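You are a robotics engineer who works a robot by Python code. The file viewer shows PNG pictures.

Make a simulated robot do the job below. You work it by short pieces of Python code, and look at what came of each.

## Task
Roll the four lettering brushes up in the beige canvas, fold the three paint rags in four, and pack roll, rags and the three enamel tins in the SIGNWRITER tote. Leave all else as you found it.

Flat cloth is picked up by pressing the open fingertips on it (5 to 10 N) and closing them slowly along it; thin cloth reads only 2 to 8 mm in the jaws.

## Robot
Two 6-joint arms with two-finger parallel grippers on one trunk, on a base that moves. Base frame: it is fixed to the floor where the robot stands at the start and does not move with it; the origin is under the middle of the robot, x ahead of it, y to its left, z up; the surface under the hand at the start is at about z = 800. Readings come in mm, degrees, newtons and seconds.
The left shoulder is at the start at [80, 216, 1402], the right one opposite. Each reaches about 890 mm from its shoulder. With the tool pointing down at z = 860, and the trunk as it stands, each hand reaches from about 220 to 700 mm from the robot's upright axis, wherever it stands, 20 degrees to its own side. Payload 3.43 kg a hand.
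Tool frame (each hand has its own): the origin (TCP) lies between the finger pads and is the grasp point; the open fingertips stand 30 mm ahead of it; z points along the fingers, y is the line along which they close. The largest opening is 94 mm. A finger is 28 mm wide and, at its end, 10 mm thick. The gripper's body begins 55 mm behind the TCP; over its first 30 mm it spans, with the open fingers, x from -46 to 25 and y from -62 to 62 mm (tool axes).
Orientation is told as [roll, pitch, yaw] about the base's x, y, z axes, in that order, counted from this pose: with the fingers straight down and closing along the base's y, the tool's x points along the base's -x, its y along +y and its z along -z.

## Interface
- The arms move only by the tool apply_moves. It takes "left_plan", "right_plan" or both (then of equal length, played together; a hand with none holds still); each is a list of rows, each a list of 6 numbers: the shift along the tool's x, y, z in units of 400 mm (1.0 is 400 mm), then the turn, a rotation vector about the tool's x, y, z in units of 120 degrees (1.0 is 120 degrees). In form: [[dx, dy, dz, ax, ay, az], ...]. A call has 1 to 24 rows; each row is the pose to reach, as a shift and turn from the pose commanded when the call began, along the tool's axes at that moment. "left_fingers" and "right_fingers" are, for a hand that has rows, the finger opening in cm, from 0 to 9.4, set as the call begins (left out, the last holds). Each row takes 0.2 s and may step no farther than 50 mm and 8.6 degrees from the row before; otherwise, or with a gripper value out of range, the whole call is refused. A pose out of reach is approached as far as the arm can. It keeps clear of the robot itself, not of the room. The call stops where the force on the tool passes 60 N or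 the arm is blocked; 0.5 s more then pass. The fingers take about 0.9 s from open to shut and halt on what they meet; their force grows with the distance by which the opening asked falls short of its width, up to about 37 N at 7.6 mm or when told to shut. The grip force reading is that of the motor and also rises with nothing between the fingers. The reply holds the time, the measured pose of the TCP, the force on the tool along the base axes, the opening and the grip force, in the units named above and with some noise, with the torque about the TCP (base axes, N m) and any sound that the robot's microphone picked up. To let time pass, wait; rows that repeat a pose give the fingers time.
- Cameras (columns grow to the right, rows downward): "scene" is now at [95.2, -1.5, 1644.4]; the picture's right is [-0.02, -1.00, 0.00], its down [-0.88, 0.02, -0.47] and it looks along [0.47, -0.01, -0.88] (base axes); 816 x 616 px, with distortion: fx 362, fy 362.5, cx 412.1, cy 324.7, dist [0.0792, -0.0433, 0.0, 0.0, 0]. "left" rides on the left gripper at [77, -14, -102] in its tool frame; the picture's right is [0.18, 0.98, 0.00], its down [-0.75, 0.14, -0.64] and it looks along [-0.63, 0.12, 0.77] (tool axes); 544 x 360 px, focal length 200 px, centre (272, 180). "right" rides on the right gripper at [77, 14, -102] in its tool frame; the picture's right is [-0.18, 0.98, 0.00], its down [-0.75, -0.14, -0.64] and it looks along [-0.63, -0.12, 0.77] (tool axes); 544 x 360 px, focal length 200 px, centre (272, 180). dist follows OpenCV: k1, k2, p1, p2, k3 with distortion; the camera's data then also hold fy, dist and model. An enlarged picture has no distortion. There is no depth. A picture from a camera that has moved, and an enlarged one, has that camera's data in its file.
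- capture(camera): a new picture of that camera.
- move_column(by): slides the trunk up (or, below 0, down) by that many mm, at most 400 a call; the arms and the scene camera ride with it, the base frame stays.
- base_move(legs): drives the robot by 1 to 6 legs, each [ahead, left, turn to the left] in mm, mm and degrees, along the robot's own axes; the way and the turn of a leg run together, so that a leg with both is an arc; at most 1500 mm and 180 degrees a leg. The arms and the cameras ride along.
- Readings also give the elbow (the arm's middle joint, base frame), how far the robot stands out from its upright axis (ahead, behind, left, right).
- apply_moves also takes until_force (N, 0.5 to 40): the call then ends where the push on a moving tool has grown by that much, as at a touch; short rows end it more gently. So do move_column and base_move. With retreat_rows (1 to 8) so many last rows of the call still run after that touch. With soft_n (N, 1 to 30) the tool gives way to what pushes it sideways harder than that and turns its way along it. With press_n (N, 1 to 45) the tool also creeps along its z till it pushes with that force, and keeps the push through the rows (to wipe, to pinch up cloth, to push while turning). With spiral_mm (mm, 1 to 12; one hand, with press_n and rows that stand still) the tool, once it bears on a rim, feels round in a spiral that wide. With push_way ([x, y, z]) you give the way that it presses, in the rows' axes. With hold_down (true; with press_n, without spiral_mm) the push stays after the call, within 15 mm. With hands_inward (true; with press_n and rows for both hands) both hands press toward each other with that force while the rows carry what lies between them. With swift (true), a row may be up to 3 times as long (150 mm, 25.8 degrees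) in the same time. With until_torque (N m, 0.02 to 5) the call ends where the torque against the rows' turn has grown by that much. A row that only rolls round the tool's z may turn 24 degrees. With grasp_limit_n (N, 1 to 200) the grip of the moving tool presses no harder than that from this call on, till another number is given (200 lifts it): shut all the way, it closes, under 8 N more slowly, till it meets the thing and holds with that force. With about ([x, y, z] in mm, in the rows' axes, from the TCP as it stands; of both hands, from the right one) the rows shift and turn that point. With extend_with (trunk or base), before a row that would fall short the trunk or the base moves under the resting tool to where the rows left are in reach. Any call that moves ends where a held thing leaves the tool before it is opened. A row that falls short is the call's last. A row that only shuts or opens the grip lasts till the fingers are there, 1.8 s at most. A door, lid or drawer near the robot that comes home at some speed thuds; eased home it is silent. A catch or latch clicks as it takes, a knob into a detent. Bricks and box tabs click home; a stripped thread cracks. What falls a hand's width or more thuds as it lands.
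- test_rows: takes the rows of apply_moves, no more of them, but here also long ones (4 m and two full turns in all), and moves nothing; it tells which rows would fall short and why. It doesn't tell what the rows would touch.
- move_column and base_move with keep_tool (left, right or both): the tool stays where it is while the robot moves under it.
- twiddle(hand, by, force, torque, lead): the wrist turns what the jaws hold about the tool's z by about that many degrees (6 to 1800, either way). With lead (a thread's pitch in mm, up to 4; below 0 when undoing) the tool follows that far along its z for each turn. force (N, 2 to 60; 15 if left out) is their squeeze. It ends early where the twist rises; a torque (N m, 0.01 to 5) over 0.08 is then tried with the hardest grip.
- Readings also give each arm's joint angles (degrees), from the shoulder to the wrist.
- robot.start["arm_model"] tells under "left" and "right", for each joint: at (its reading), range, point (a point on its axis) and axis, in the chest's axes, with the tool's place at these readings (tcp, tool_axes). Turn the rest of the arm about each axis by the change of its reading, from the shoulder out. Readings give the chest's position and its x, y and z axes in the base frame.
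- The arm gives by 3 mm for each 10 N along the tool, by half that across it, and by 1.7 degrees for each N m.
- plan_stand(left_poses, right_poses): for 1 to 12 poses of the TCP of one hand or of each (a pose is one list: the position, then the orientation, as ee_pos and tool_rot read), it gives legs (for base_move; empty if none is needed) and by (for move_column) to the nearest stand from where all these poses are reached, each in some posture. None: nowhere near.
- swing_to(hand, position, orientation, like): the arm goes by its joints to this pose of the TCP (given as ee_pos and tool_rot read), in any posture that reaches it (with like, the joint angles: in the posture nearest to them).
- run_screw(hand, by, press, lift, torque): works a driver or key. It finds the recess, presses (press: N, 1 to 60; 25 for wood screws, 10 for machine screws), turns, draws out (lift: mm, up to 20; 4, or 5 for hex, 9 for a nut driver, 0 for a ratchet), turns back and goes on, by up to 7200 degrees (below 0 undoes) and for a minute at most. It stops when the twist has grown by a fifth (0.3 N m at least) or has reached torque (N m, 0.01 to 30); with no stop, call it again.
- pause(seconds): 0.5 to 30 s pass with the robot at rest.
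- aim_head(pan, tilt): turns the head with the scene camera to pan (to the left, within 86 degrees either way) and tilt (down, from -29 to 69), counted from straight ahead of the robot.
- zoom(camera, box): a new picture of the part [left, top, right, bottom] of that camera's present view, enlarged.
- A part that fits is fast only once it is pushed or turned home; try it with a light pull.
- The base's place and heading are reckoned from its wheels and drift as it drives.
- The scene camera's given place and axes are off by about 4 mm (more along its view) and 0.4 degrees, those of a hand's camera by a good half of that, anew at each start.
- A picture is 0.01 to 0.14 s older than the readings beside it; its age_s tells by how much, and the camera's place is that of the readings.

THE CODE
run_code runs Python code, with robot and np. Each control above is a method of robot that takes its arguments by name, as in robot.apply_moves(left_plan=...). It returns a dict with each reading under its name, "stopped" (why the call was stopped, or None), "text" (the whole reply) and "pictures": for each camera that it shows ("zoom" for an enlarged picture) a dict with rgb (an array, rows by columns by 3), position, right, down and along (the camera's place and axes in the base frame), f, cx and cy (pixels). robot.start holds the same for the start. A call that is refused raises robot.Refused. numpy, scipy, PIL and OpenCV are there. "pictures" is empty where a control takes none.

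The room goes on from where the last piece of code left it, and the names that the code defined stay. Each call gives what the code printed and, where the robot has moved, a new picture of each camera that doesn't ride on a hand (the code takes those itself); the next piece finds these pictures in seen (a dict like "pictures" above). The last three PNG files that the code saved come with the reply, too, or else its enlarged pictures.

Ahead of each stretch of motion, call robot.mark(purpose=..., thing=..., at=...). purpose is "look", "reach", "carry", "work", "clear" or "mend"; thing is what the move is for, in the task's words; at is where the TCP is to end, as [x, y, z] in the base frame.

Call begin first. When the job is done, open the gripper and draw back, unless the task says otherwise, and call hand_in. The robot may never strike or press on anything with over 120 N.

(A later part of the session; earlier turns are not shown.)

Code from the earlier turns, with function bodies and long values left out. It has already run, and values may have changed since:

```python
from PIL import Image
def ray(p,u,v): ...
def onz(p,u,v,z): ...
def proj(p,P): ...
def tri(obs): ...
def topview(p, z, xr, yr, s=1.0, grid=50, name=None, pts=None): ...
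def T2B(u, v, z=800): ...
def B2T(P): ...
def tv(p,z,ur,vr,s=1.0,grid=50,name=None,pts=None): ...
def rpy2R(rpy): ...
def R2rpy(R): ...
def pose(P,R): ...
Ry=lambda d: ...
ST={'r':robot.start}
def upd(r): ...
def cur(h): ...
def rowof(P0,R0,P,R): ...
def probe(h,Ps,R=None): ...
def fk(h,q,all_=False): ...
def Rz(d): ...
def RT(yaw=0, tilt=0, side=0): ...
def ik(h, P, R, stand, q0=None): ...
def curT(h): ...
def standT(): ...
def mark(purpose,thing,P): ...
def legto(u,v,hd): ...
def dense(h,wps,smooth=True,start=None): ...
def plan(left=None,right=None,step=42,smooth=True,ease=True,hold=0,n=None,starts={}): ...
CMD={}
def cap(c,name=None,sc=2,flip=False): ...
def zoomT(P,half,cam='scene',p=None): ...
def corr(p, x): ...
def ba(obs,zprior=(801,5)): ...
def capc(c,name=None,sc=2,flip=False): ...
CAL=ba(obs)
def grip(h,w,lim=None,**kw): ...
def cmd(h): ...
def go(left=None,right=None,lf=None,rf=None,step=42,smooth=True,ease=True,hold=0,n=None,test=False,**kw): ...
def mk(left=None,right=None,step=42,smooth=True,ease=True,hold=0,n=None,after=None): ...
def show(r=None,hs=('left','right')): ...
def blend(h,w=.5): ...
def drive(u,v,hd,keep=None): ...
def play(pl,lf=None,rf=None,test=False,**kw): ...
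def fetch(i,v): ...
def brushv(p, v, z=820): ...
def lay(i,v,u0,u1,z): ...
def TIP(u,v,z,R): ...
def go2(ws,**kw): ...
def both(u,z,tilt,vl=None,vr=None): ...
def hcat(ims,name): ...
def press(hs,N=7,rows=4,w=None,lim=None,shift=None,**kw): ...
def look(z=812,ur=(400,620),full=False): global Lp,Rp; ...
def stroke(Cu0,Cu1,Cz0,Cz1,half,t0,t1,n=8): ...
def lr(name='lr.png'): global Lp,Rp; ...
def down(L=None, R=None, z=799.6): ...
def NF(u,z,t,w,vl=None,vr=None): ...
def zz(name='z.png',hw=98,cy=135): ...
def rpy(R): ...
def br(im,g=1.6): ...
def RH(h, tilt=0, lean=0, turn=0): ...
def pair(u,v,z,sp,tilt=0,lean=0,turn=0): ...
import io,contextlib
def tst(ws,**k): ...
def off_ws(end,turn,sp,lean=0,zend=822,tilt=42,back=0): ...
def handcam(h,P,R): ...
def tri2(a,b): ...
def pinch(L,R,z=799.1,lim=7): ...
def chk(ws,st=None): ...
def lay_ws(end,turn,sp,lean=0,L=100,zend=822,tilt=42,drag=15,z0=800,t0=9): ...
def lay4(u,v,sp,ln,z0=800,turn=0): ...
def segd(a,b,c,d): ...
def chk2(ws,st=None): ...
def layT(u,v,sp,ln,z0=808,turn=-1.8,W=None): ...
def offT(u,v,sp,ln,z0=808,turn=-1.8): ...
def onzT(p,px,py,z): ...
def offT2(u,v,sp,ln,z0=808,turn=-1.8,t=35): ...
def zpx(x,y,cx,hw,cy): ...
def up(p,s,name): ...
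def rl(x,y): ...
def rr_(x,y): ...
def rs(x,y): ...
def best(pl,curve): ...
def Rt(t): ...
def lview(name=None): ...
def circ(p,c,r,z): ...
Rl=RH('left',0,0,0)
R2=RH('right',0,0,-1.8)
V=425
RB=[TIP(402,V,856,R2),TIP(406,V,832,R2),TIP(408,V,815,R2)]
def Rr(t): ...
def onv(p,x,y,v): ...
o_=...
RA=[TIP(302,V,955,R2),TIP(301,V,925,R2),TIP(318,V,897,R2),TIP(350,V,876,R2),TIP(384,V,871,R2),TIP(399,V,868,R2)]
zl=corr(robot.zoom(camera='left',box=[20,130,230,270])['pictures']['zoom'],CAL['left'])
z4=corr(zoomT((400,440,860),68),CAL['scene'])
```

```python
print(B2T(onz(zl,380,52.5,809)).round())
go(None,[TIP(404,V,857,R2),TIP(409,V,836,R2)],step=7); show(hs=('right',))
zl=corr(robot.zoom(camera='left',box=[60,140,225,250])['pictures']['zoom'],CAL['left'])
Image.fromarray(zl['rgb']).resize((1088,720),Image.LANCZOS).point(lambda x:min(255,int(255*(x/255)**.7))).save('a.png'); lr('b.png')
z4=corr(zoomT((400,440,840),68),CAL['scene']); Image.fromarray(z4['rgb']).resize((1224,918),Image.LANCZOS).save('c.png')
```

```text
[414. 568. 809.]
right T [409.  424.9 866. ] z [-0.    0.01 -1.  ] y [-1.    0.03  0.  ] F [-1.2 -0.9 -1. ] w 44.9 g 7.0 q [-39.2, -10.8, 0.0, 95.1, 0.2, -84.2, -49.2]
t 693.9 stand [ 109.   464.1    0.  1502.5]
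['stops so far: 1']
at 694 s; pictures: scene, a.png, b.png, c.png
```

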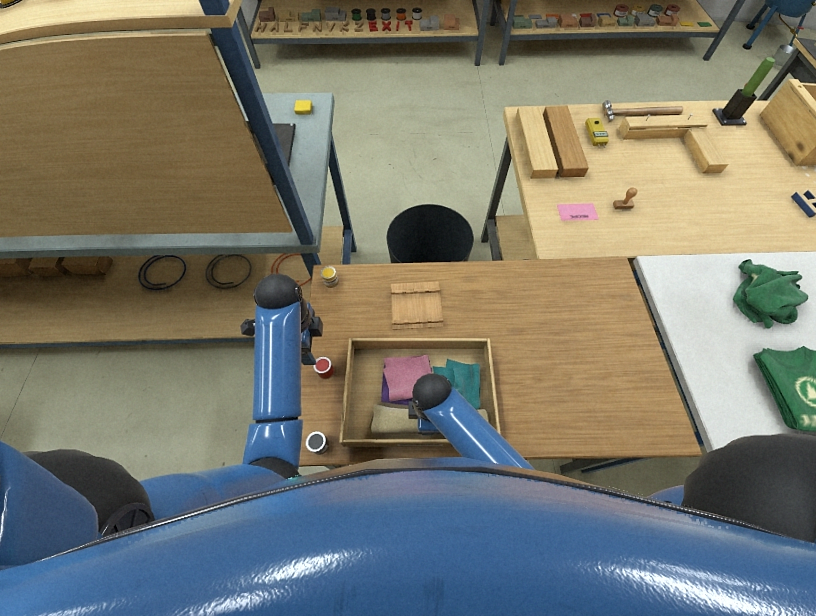

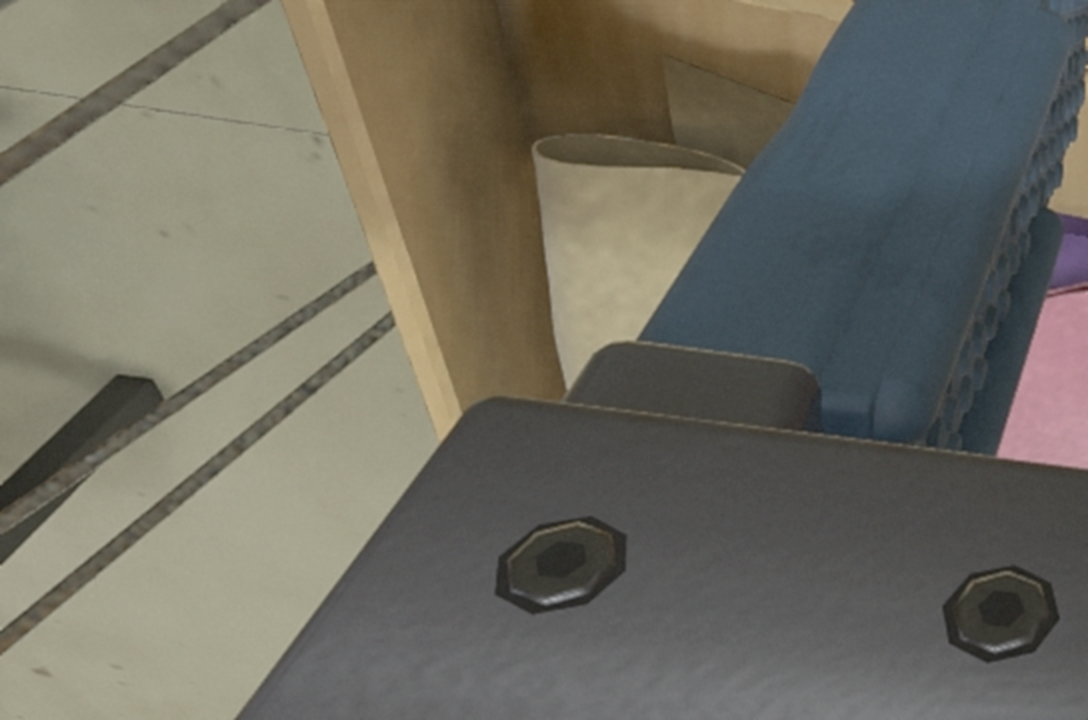

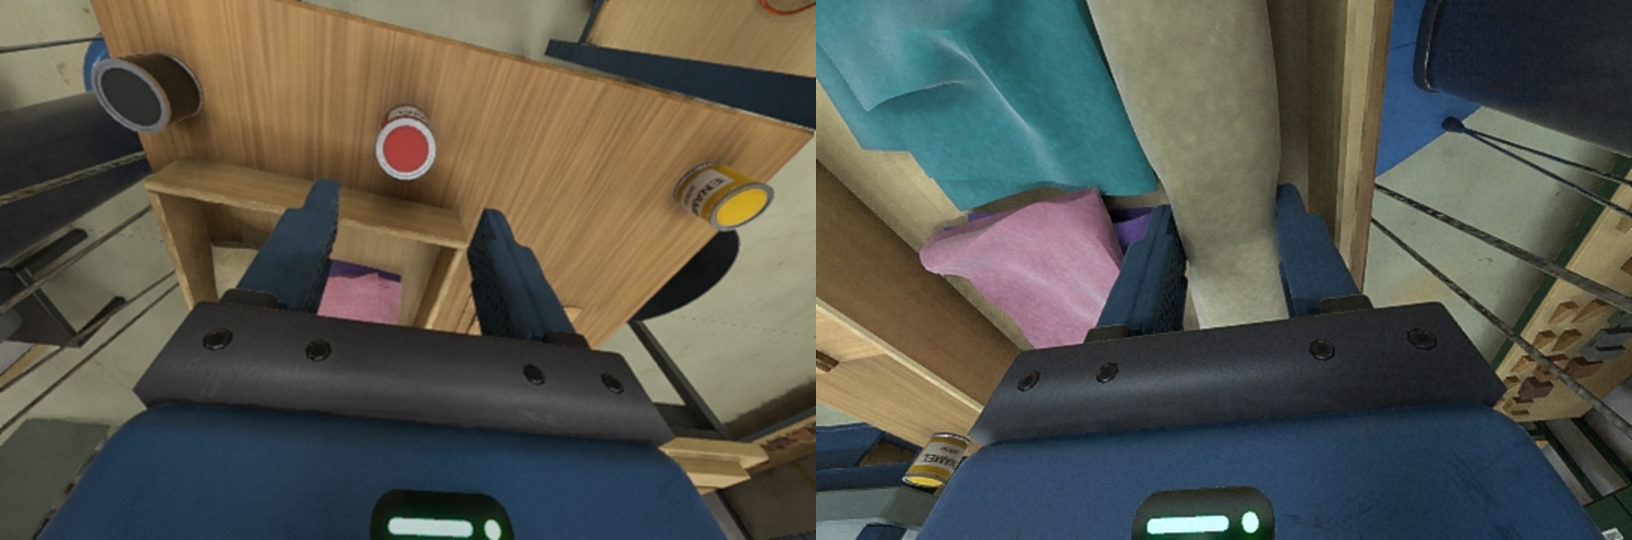

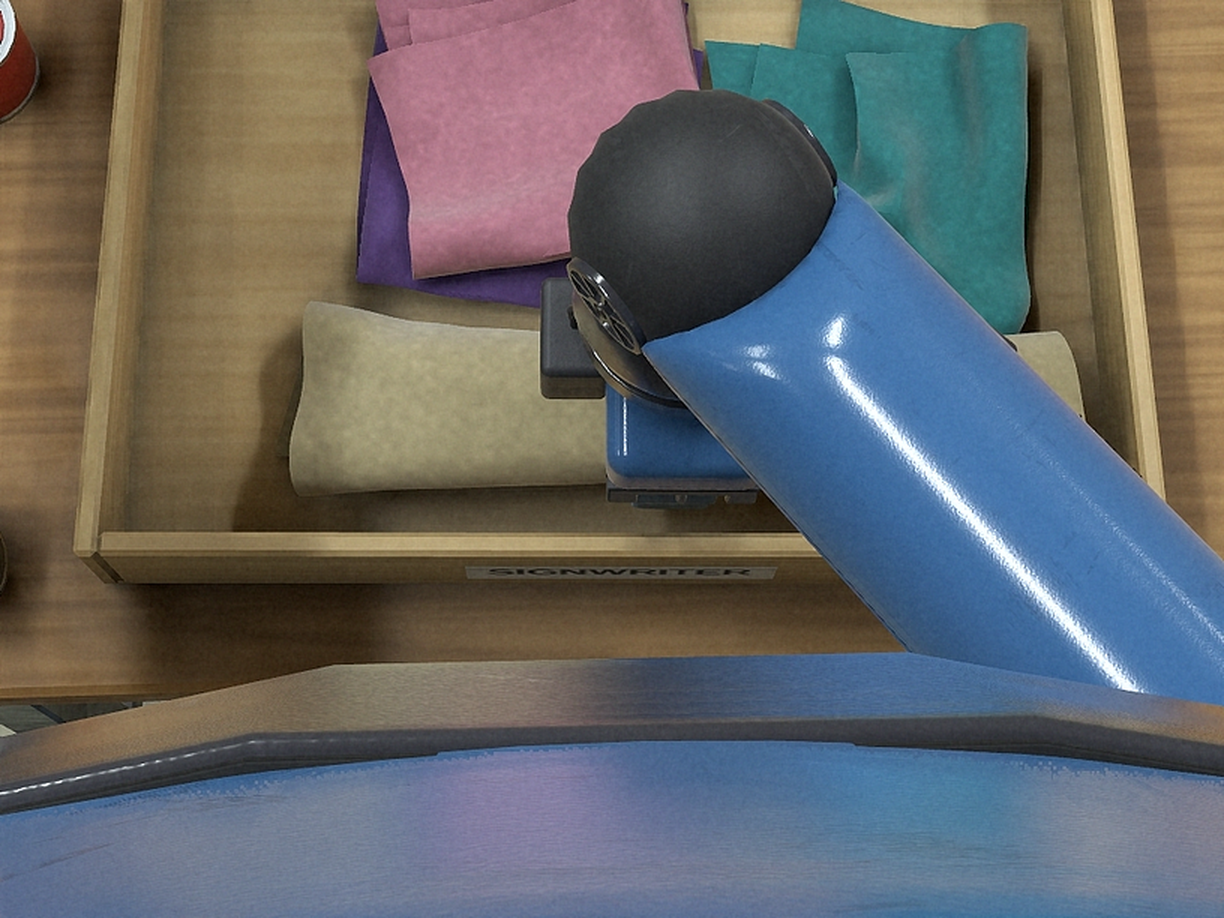

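```python
go(None,[TIP(412,V,824,R2),TIP(411,V,816,R2),TIP(409,V,810.5,R2)],step=5,until_force=5); show(hs=('right',))
zl=corr(robot.zoom(camera='left',box=[60,140,225,250])['pictures']['zoom'],CAL['left'])
Image.fromarray(zl['rgb']).resize((1088,720),Image.LANCZOS).point(lambda x:min(255,int(255*(x/255)**.7))).save('a.png'); lr('b.png')
z4=corr(zoomT((400,440,840),68),CAL['scene']); Image.fromarray(z4['rgb']).resize((1224,918),Image.LANCZOS).save('c.png')
```

```text
right T [408.3 425.4 840.8] z [-0.   -0.01 -1.  ] y [-1.    0.03  0.  ] F [-0.5 -0.8 -0.9] w 44.9 g 7.0 q [-39.7, -9.6, 0.0, 89.3, -0.1, -80.0, -48.7]
t 695.6 stand [ 109.   464.1    0.  1502.5]
['stops so far: 1']
at 696 s; pictures: scene, a.png, b.png, c.png
```

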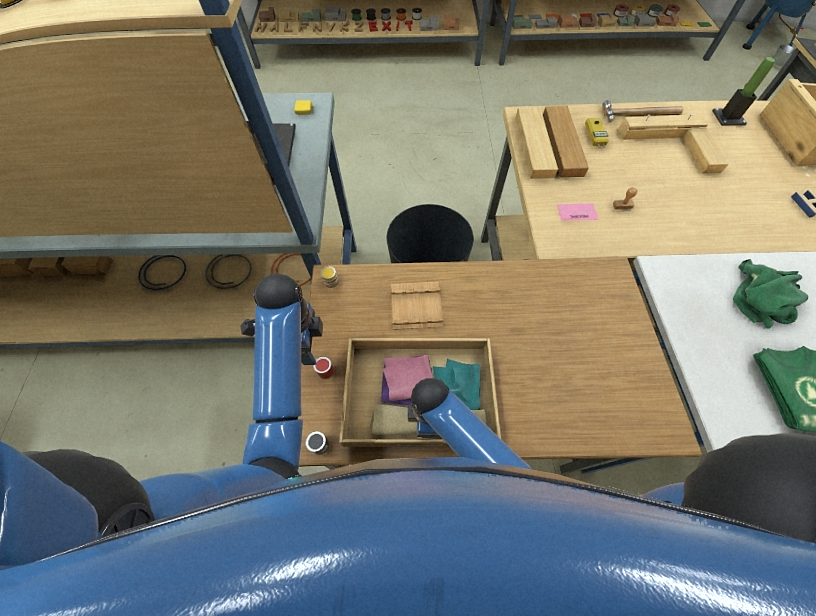

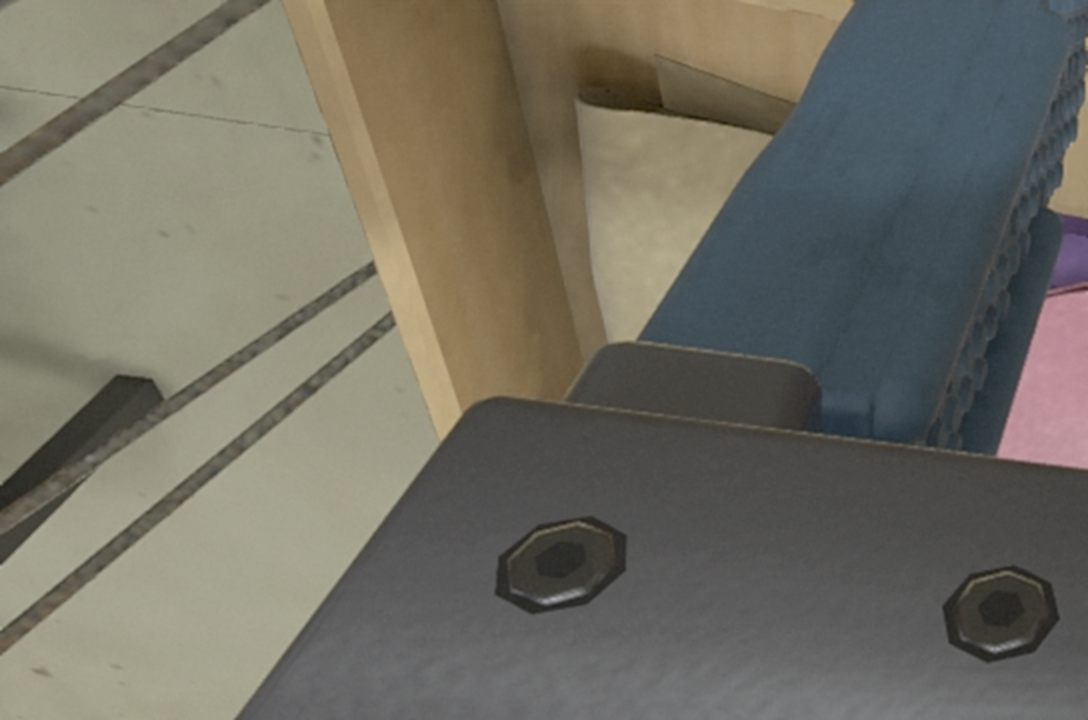

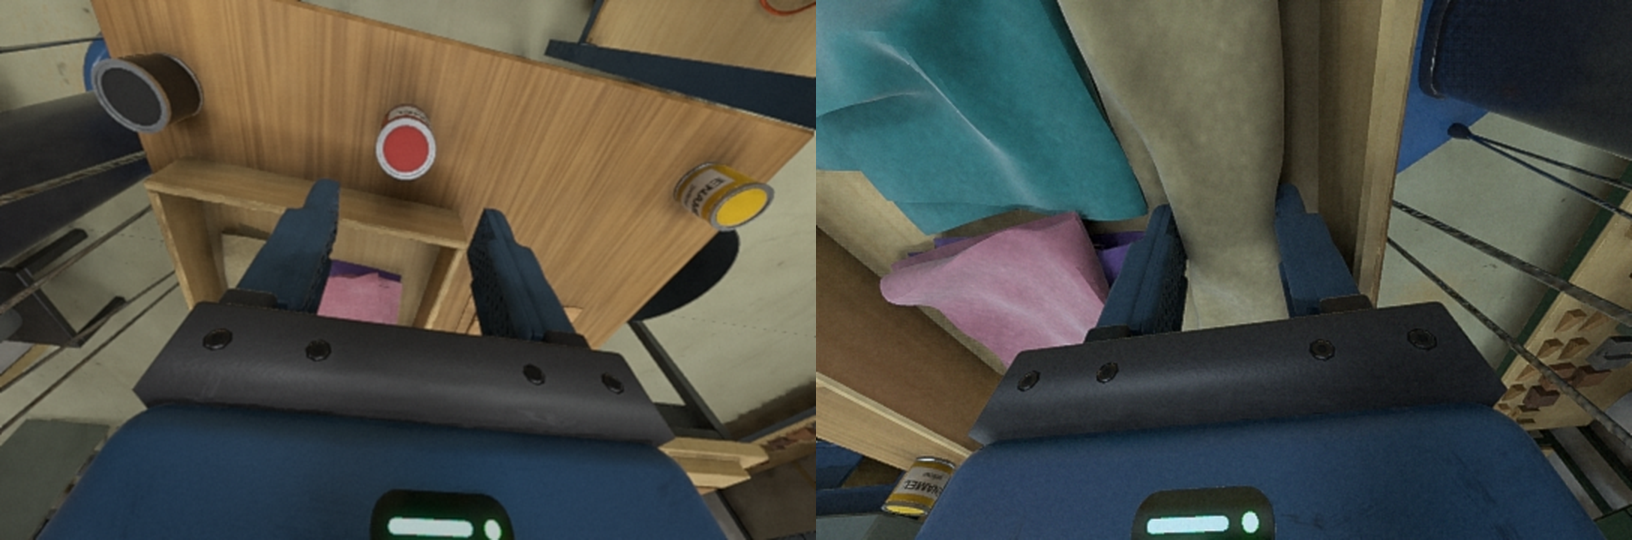

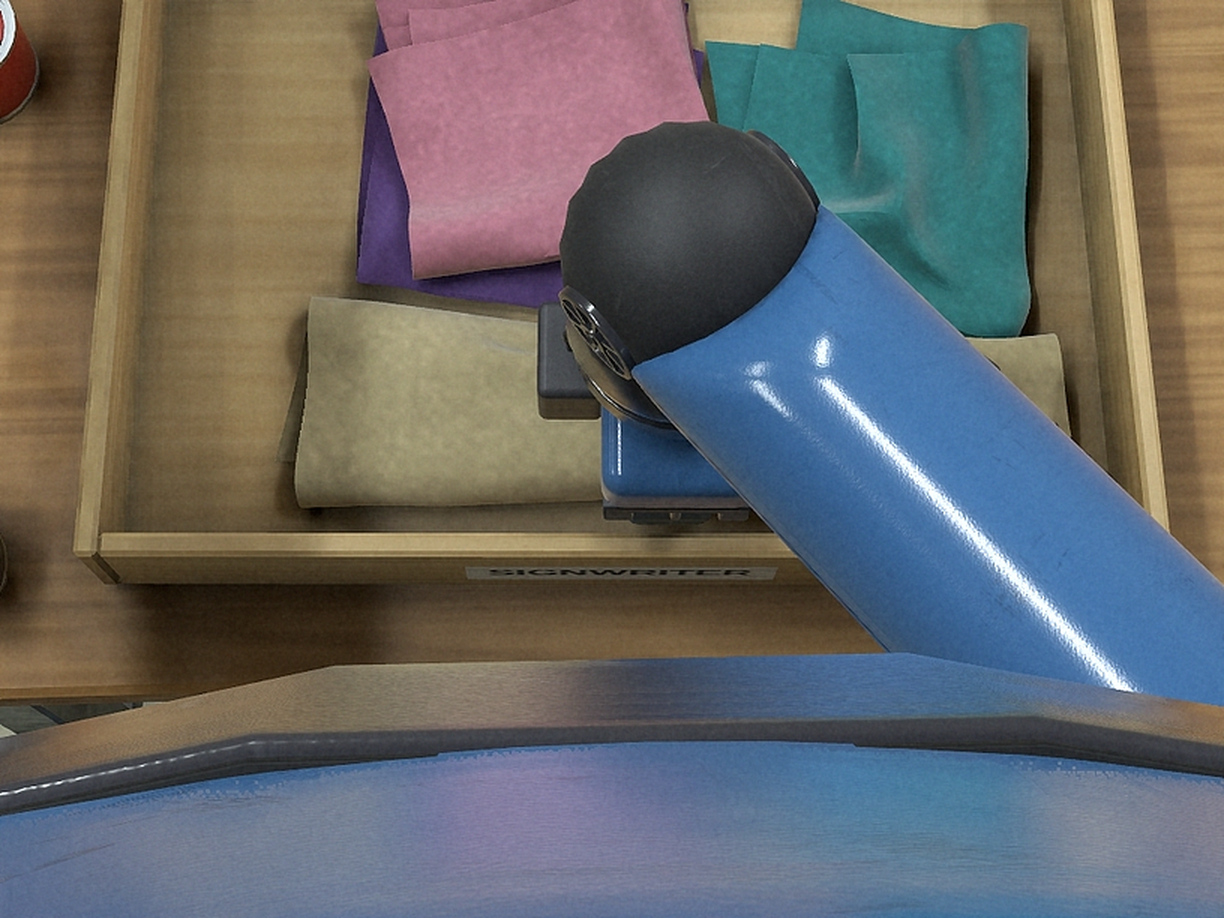

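```python
mark('clear','brush roll',(440,250,940))
go(None,[cmd('right')],rf=52,n=1,hold=1,grasp_limit_n=200)
go(None,[TIP(409,V,830,R2),TIP(409,V,872,R2)],step=14,ease=False); show(hs=('right',))
# red tin, seen from the left hand
zl=corr(robot.zoom(camera='left',box=[220,55,325,125])['pictures']['zoom'],CAL['left'])
hcat([tv(zl,849,(525,600),(660,735),8,10),],'a.png'); lr('b.png')
for dz in (0,):
    print(ik('left',*TIP(562,695,828,Rl),standT()),ik('left',*TIP(577,588,836,Rl),standT()))
```

```text
right T [408.7 424.1 901.8] z [-0.  0. -1.] y [-1.    0.03  0.  ] F [-1.1 -0.5 -1.4] w 51.8 g 0.0 q [-39.2, -11.8, 0.0, 102.5, 0.1, -90.6, -49.5]
t 697.7 stand [ 109.   464.1    0.  1502.5]
['stops so far: 1']
(array([  2.,   4.,   0.,  78.,   0., -82., -92.]), 0.0) (array([-13.,   8.,   0.,  74.,   0., -82., -77.]), 0.0)
at 698 s; pictures: scene, a.png, b.png
```

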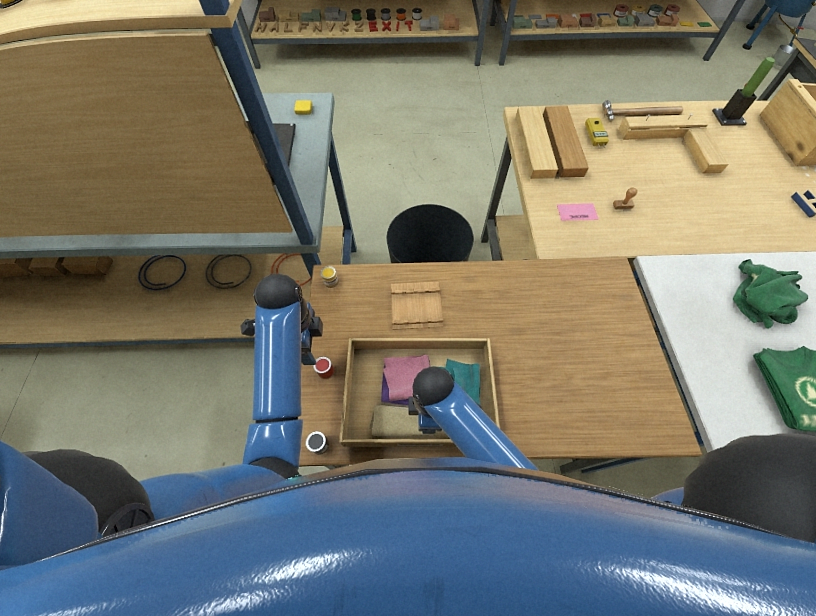

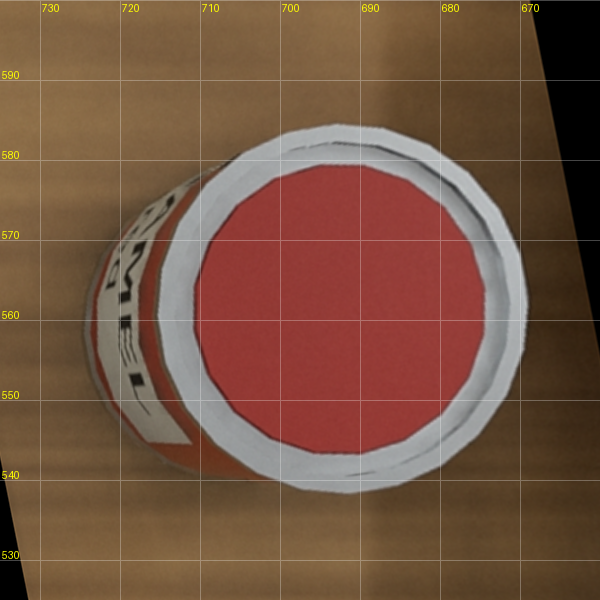

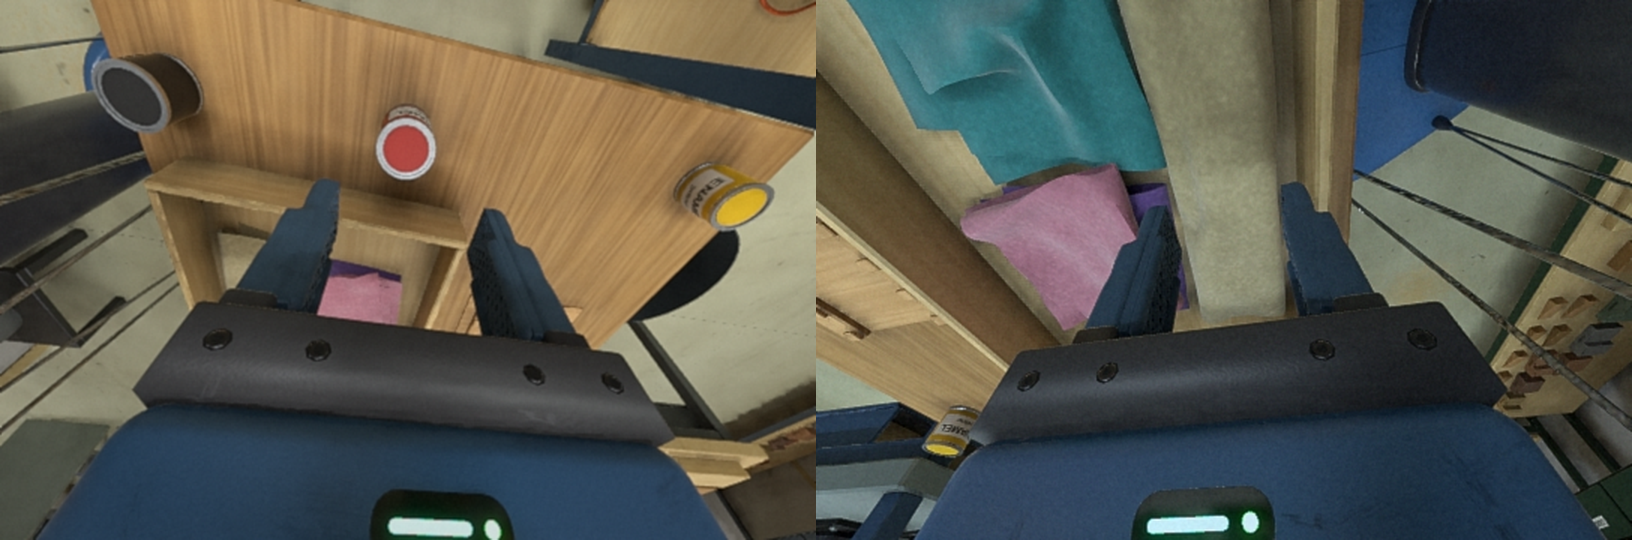

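```python
mark('reach','red enamel tin',(561.5,693.5,851))
Rl=RH('left',0,0,-1.8)
L=[TIP(561.5,694,915,Rl),TIP(561.5,693.5,865,Rl),TIP(561.5,693.5,821,Rl)]
R=[TIP(425,385,915,Rr(0)),TIP(455,290,945,Rr(3)),TIP(470,190,955,Rr(5))]
t=tst(list(zip(L,R)),hold=2); print(t)
if t.startswith('every'):
    go(L,R,lf=62,step=26)
    grip('left',0,20); show(); lr('b.png')
    zt_=corr(zoomT((470,440,830),85),CAL['scene']); tv(zt_,815,(330,660),(220,660),3,25,'a.png')
```

```text
every row is in reach
left T [561.4 693.7 850.9] z [ 0. -0. -1.] y [ 1.   -0.03  0.  ] F [-0.7  0.3  1.1] w 44.4 g 18.6 q [2.6, 3.7, 0.0, 77.1, 0.1, -80.6, -94.4]
right T [467.5 189.9 985.1] z [ 0.09  0.   -1.  ] y [-1.    0.03 -0.09] F [-1.  -0.4 -0.6] w 51.8 g 0.1 q [12.4, -13.9, 0.0, 119.1, 1.2, -100.3, -100.6]
t 702.1 stand [ 109.   464.1    0.  1502.4]
['stops so far: 1']
at 702 s; pictures: scene, b.png, a.png
```

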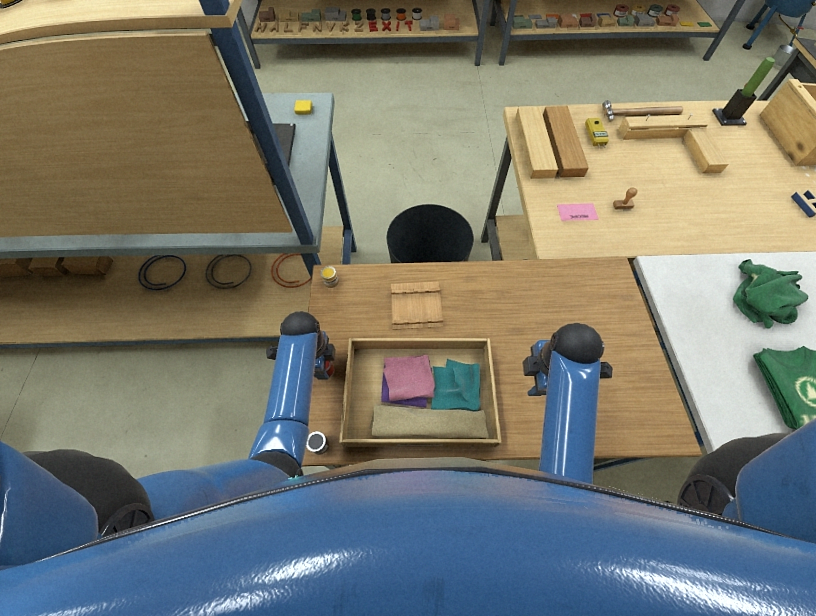

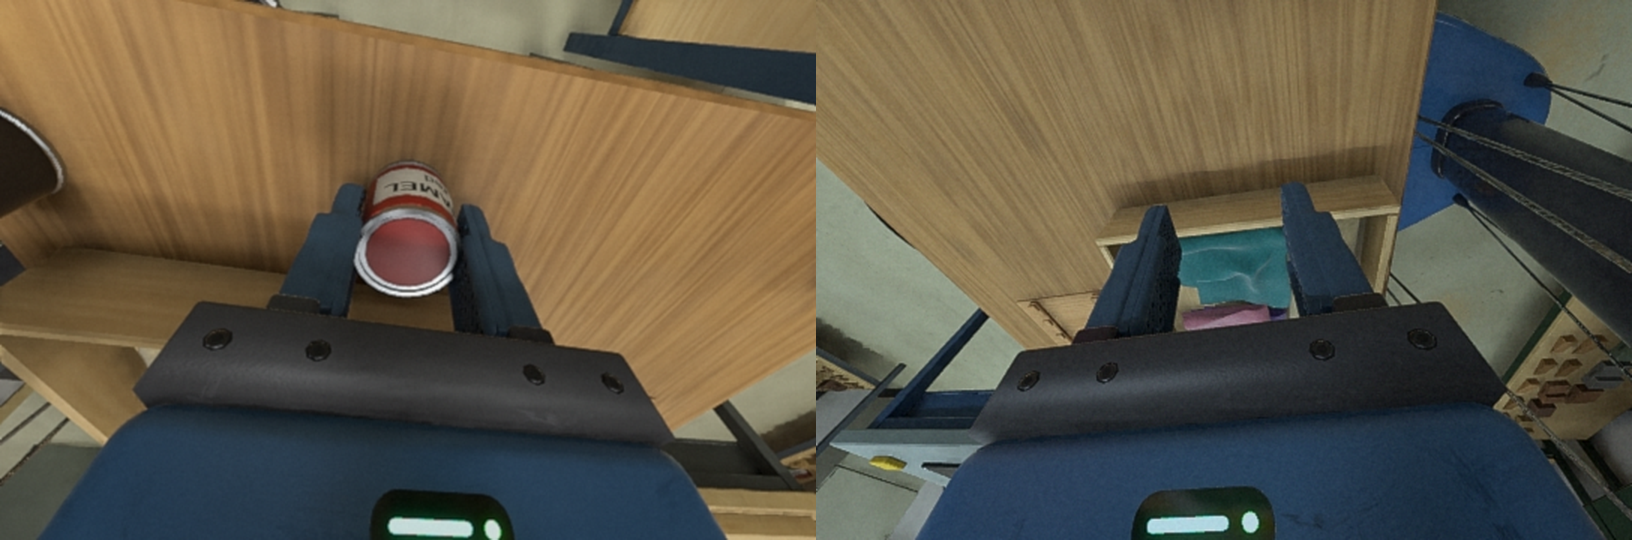

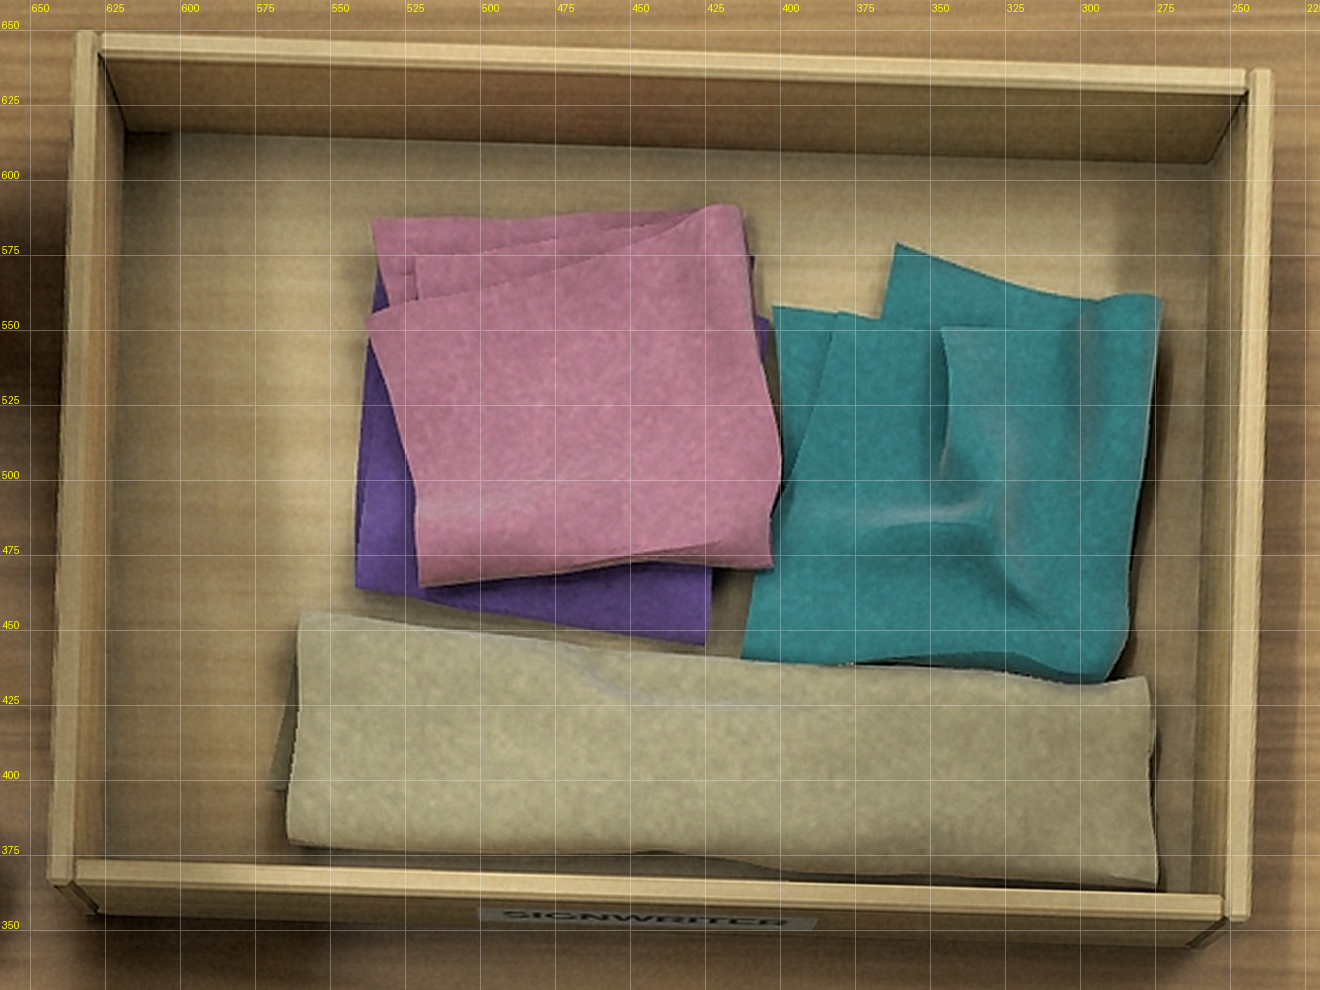

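```python
def put(u,v,R,ztip,open_to=51):
    r=go([TIP(u,v,ztip+4,R),TIP(u,v,ztip-3.5,R)],None,step=4,ease=False,smooth=False,until_force=5); show(hs=('left',)); CMD['left']=None
mark('carry','red enamel tin',(574,584,859))
go([TIP(562,692,868,Rl),TIP(564,668,902,Rl),TIP(571,606,904,Rl),TIP(574,585,878,Rl),TIP(574,584,839,Rl)],None,step=26)
show(hs=('left',)); lr('a.png')
put(574,584,Rl,829)
lr('b.png')
```

```text
left T [574.4 584.  868.5] z [-0.  0. -1.] y [ 1.   -0.03 -0.  ] F [-0.6  0.   0.1] w 44.4 g 17.6 q [-13.7, 7.2, 0.0, 76.0, 0.1, -83.4, -78.1]
t 704.4 stand [ 109.   464.1    0.  1502.5]
['stops so far: 1']
STOPPED stopped in row 4 (left hand): the force on the tool changed by as much as was asked; the commanded pose now lies on the row's line, as far along as the tool got
left T [573.8 583.9 856.6] z [-0.  0. -1.] y [ 1.   -0.03 -0.  ] F [-0.4  1.   0.6] w 44.4 g 18.4 q [-13.7, 7.7, 0.0, 73.3, 0.1, -81.1, -78.1]
t 706.0 stand [ 109.   464.1    0.  1502.5]
['stops so far: 1', "stopped in row 4 (left hand): the force on the tool changed by as much as was asked; the commanded pose now lies on the row's line, as far along as the tool got"]
at 706 s; pictures: scene, a.png, b.png
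```

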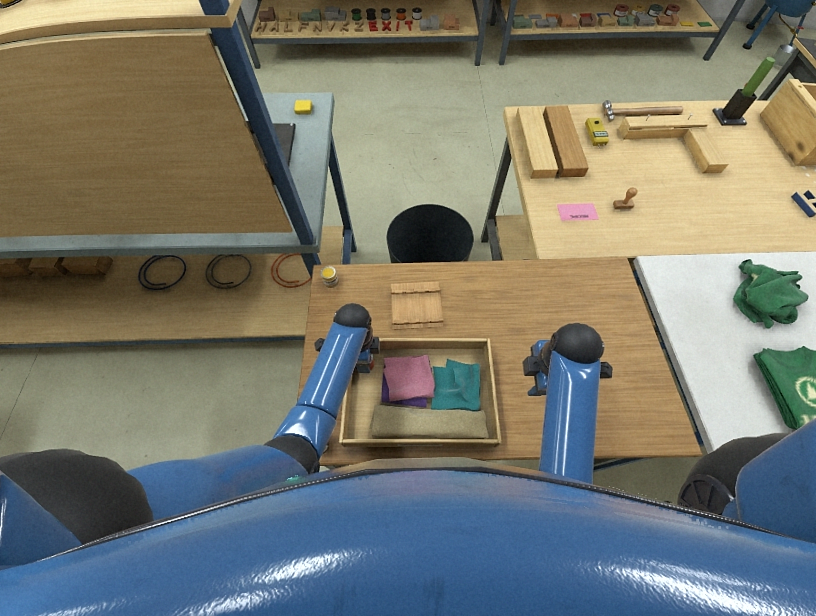

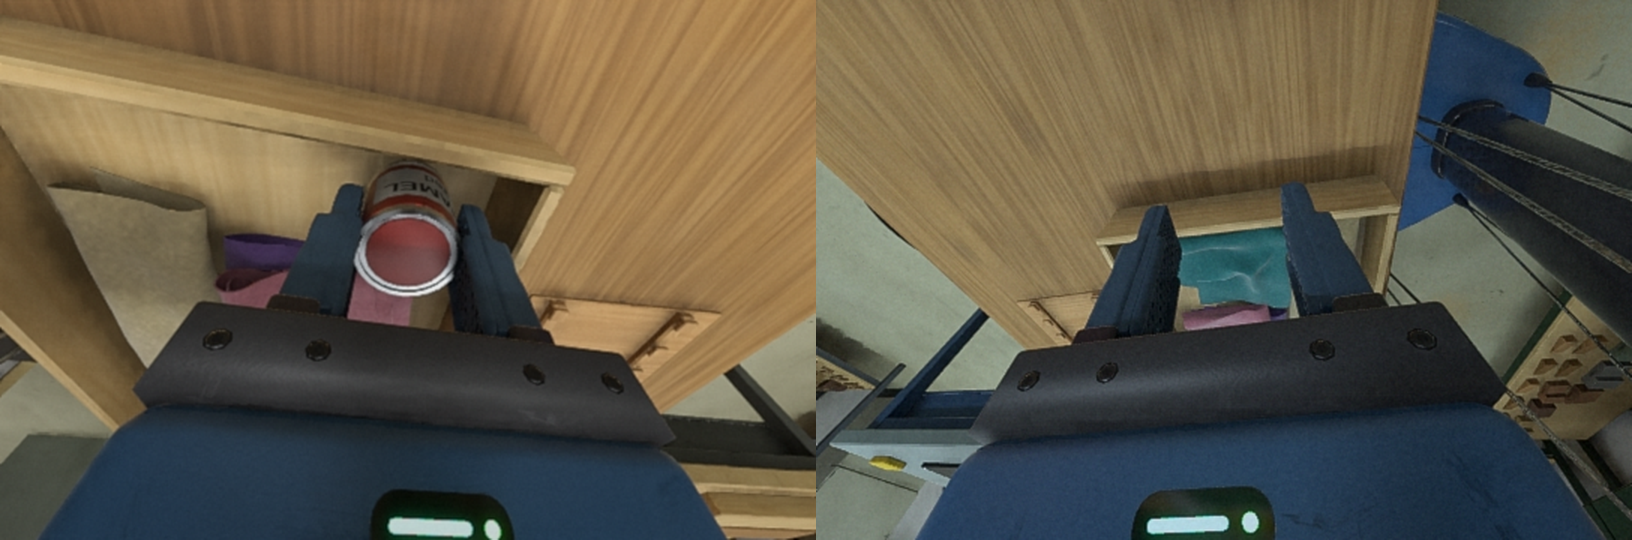

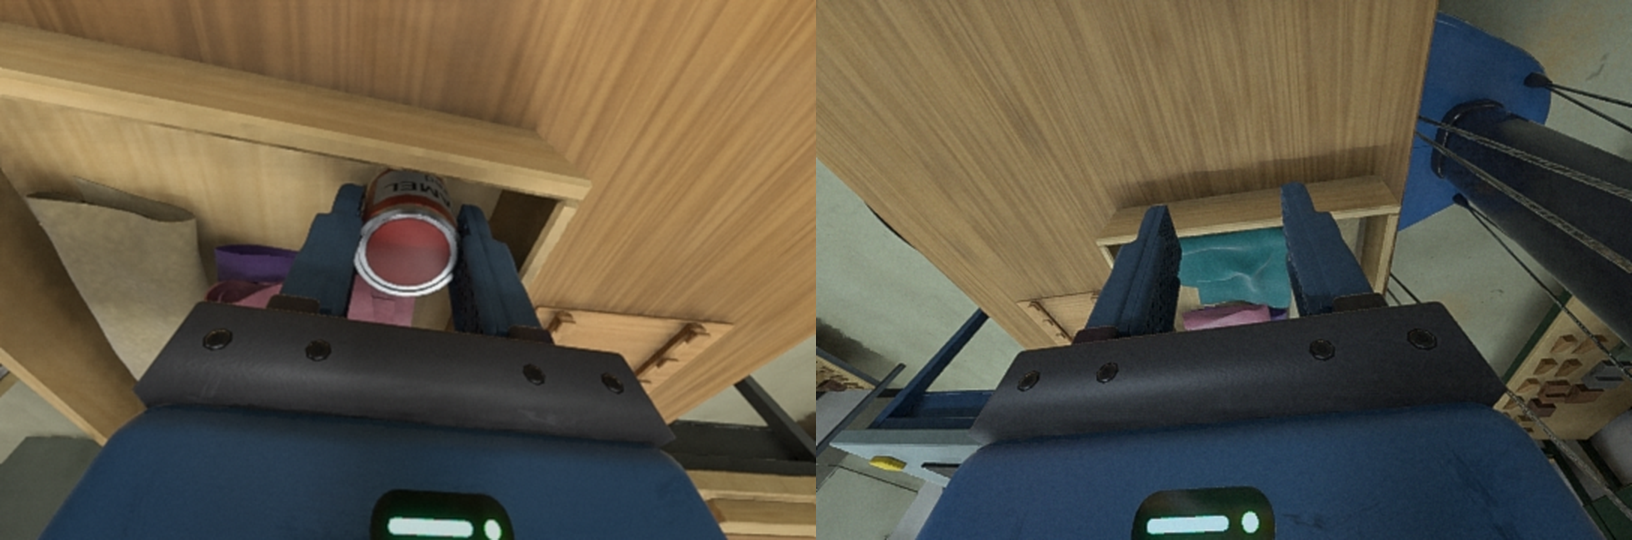

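```python
mark('clear','red enamel tin',(574,584,905))
grip('left',52,200); CMD['left']=None
go([TIP(574,584,874,Rl)],None,step=20,ease=False)
mark('reach','black enamel tin',(368.5,692.5,851))
L=[TIP(540,610,896,Rl),TIP(410,684,898,Rl),TIP(368.5,692.5,872,Rl)]
with contextlib.redirect_stdout(io.StringIO()): o_=go(L,None,hold=2,test=True)
print(o_['text'][:300])
if o_['text'].startswith('every'):
    go(L,None,lf=63,step=36); show(hs=('left',))
    zl=corr(robot.zoom(camera='left',box=[205,75,340,165])['pictures']['zoom'],CAL['left'])
    tv(zl,850.5,(330,405),(655,730),8,10,'a.png'); lr('b.png')
```

```text
every row is in reach
left T [368.1 692.5 901.8] z [ 0.  0. -1.] y [ 1.   -0.03  0.  ] F [-0.6  0.5  1.8] w 63.4 g 0.0 q [4.6, -28.3, 0.0, 114.3, -0.2, -85.9, -96.3]
t 709.7 stand [ 109.   464.1    0.  1502.5]
['stops so far: 1']
at 710 s; pictures: scene, a.png, b.png
```

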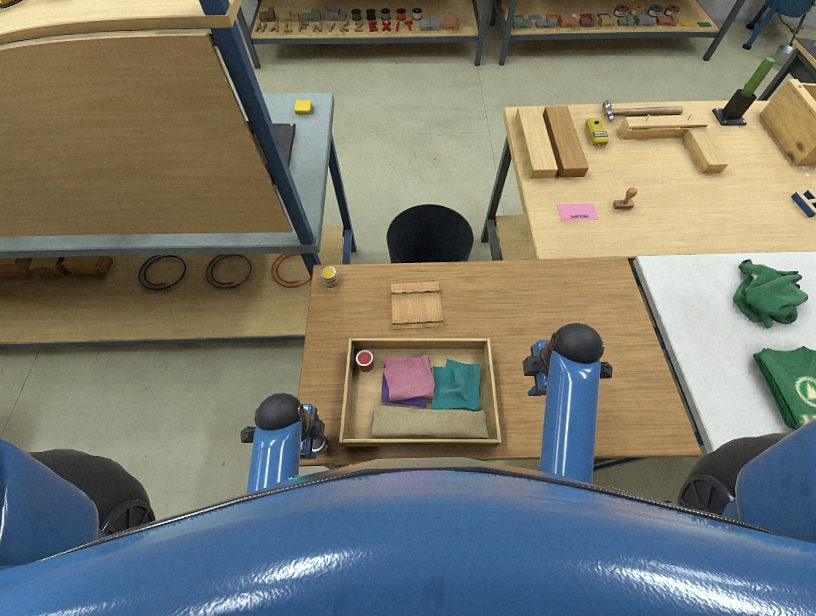

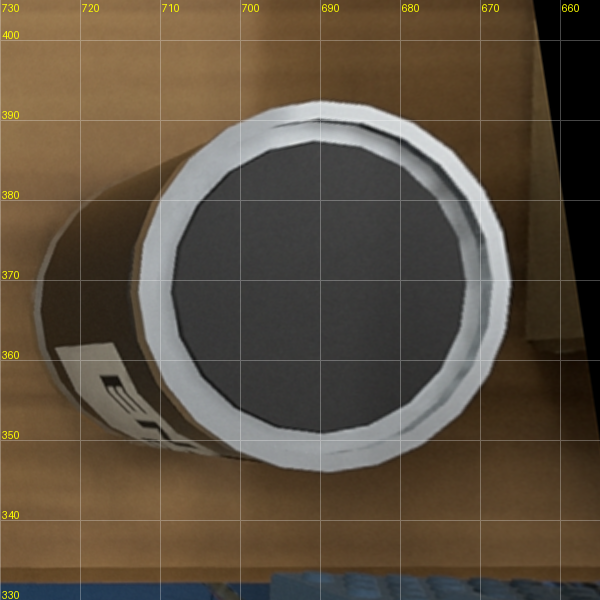

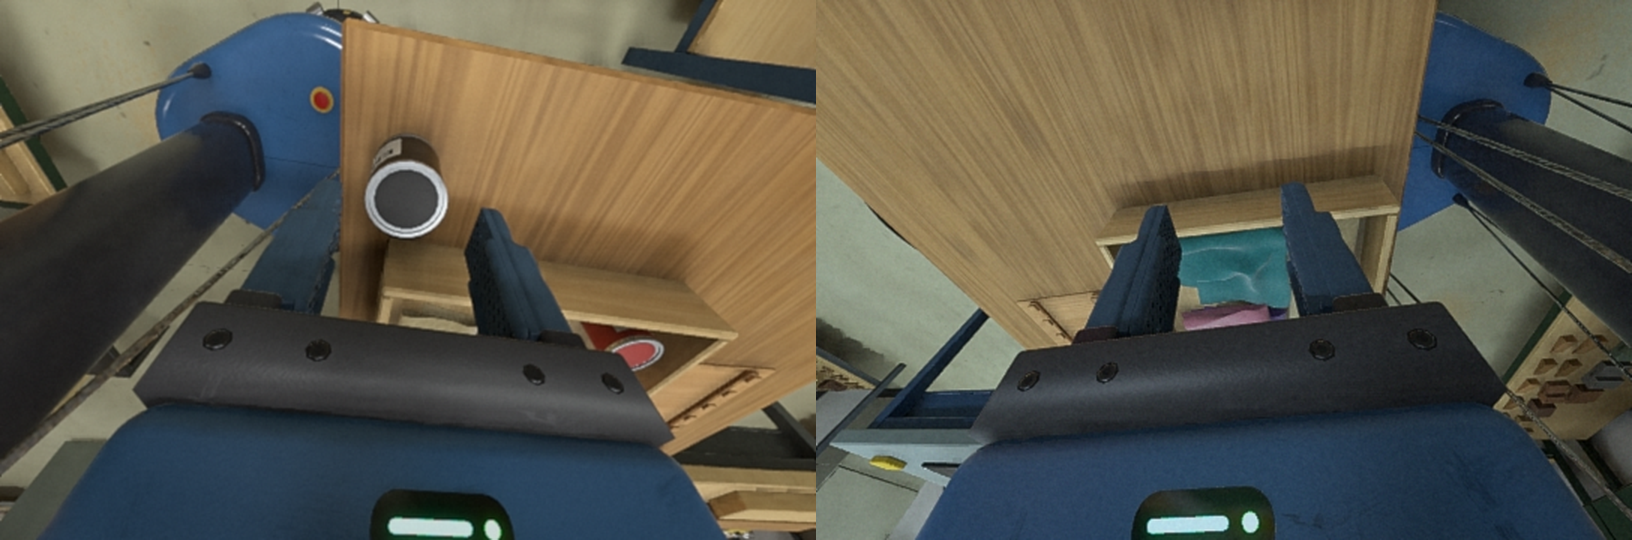

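```python
go([TIP(369.2,691.5,850,Rl),TIP(369.2,691.5,821,Rl)],None,step=18)
grip('left',0,20); show(hs=('left',))
if 42<ST['r']['left_width']<47:
    mark('carry','black enamel tin',(506,587,857))
    go([TIP(372,690,868,Rl),TIP(402,672,902,Rl),TIP(484,604,904,Rl),TIP(505,588,882,Rl),TIP(506,587,836,Rl)],None,step=28)
    lr('a.png')
    put(506,587,Rl,828.5); lr('b.png')
```

```text
left T [369.8 691.6 850.8] z [ 0.  0. -1.] y [ 1.   -0.03  0.  ] F [-1.5  1.2  2.4] w 44.5 g 18.5 q [4.1, -25.9, 0.0, 103.5, -0.2, -77.5, -95.3]
t 712.2 stand [ 109.   464.1    0.  1502.5]
['stops so far: 1']
STOPPED stopped in row 3 (left hand): the force on the tool changed by as much as was asked; the commanded pose now lies on the row's line, as far along as the tool got
left T [506.4 587.3 857.1] z [ 0. -0. -1.] y [ 1.   -0.03  0.  ] F [-0.9 -0.6 -0.3] w 44.5 g 18.0 q [-15.9, -3.4, 0.0, 86.3, 0.2, -82.7, -75.3]
t 716.1 stand [ 109.   464.1    0.  1502.4]
['stops so far: 1', "stopped in row 3 (left hand): the force on the tool changed by as much as was asked; the commanded pose now lies on the row's line, as far along as the tool got"]
at 716 s; pictures: scene, a.png, b.png
```

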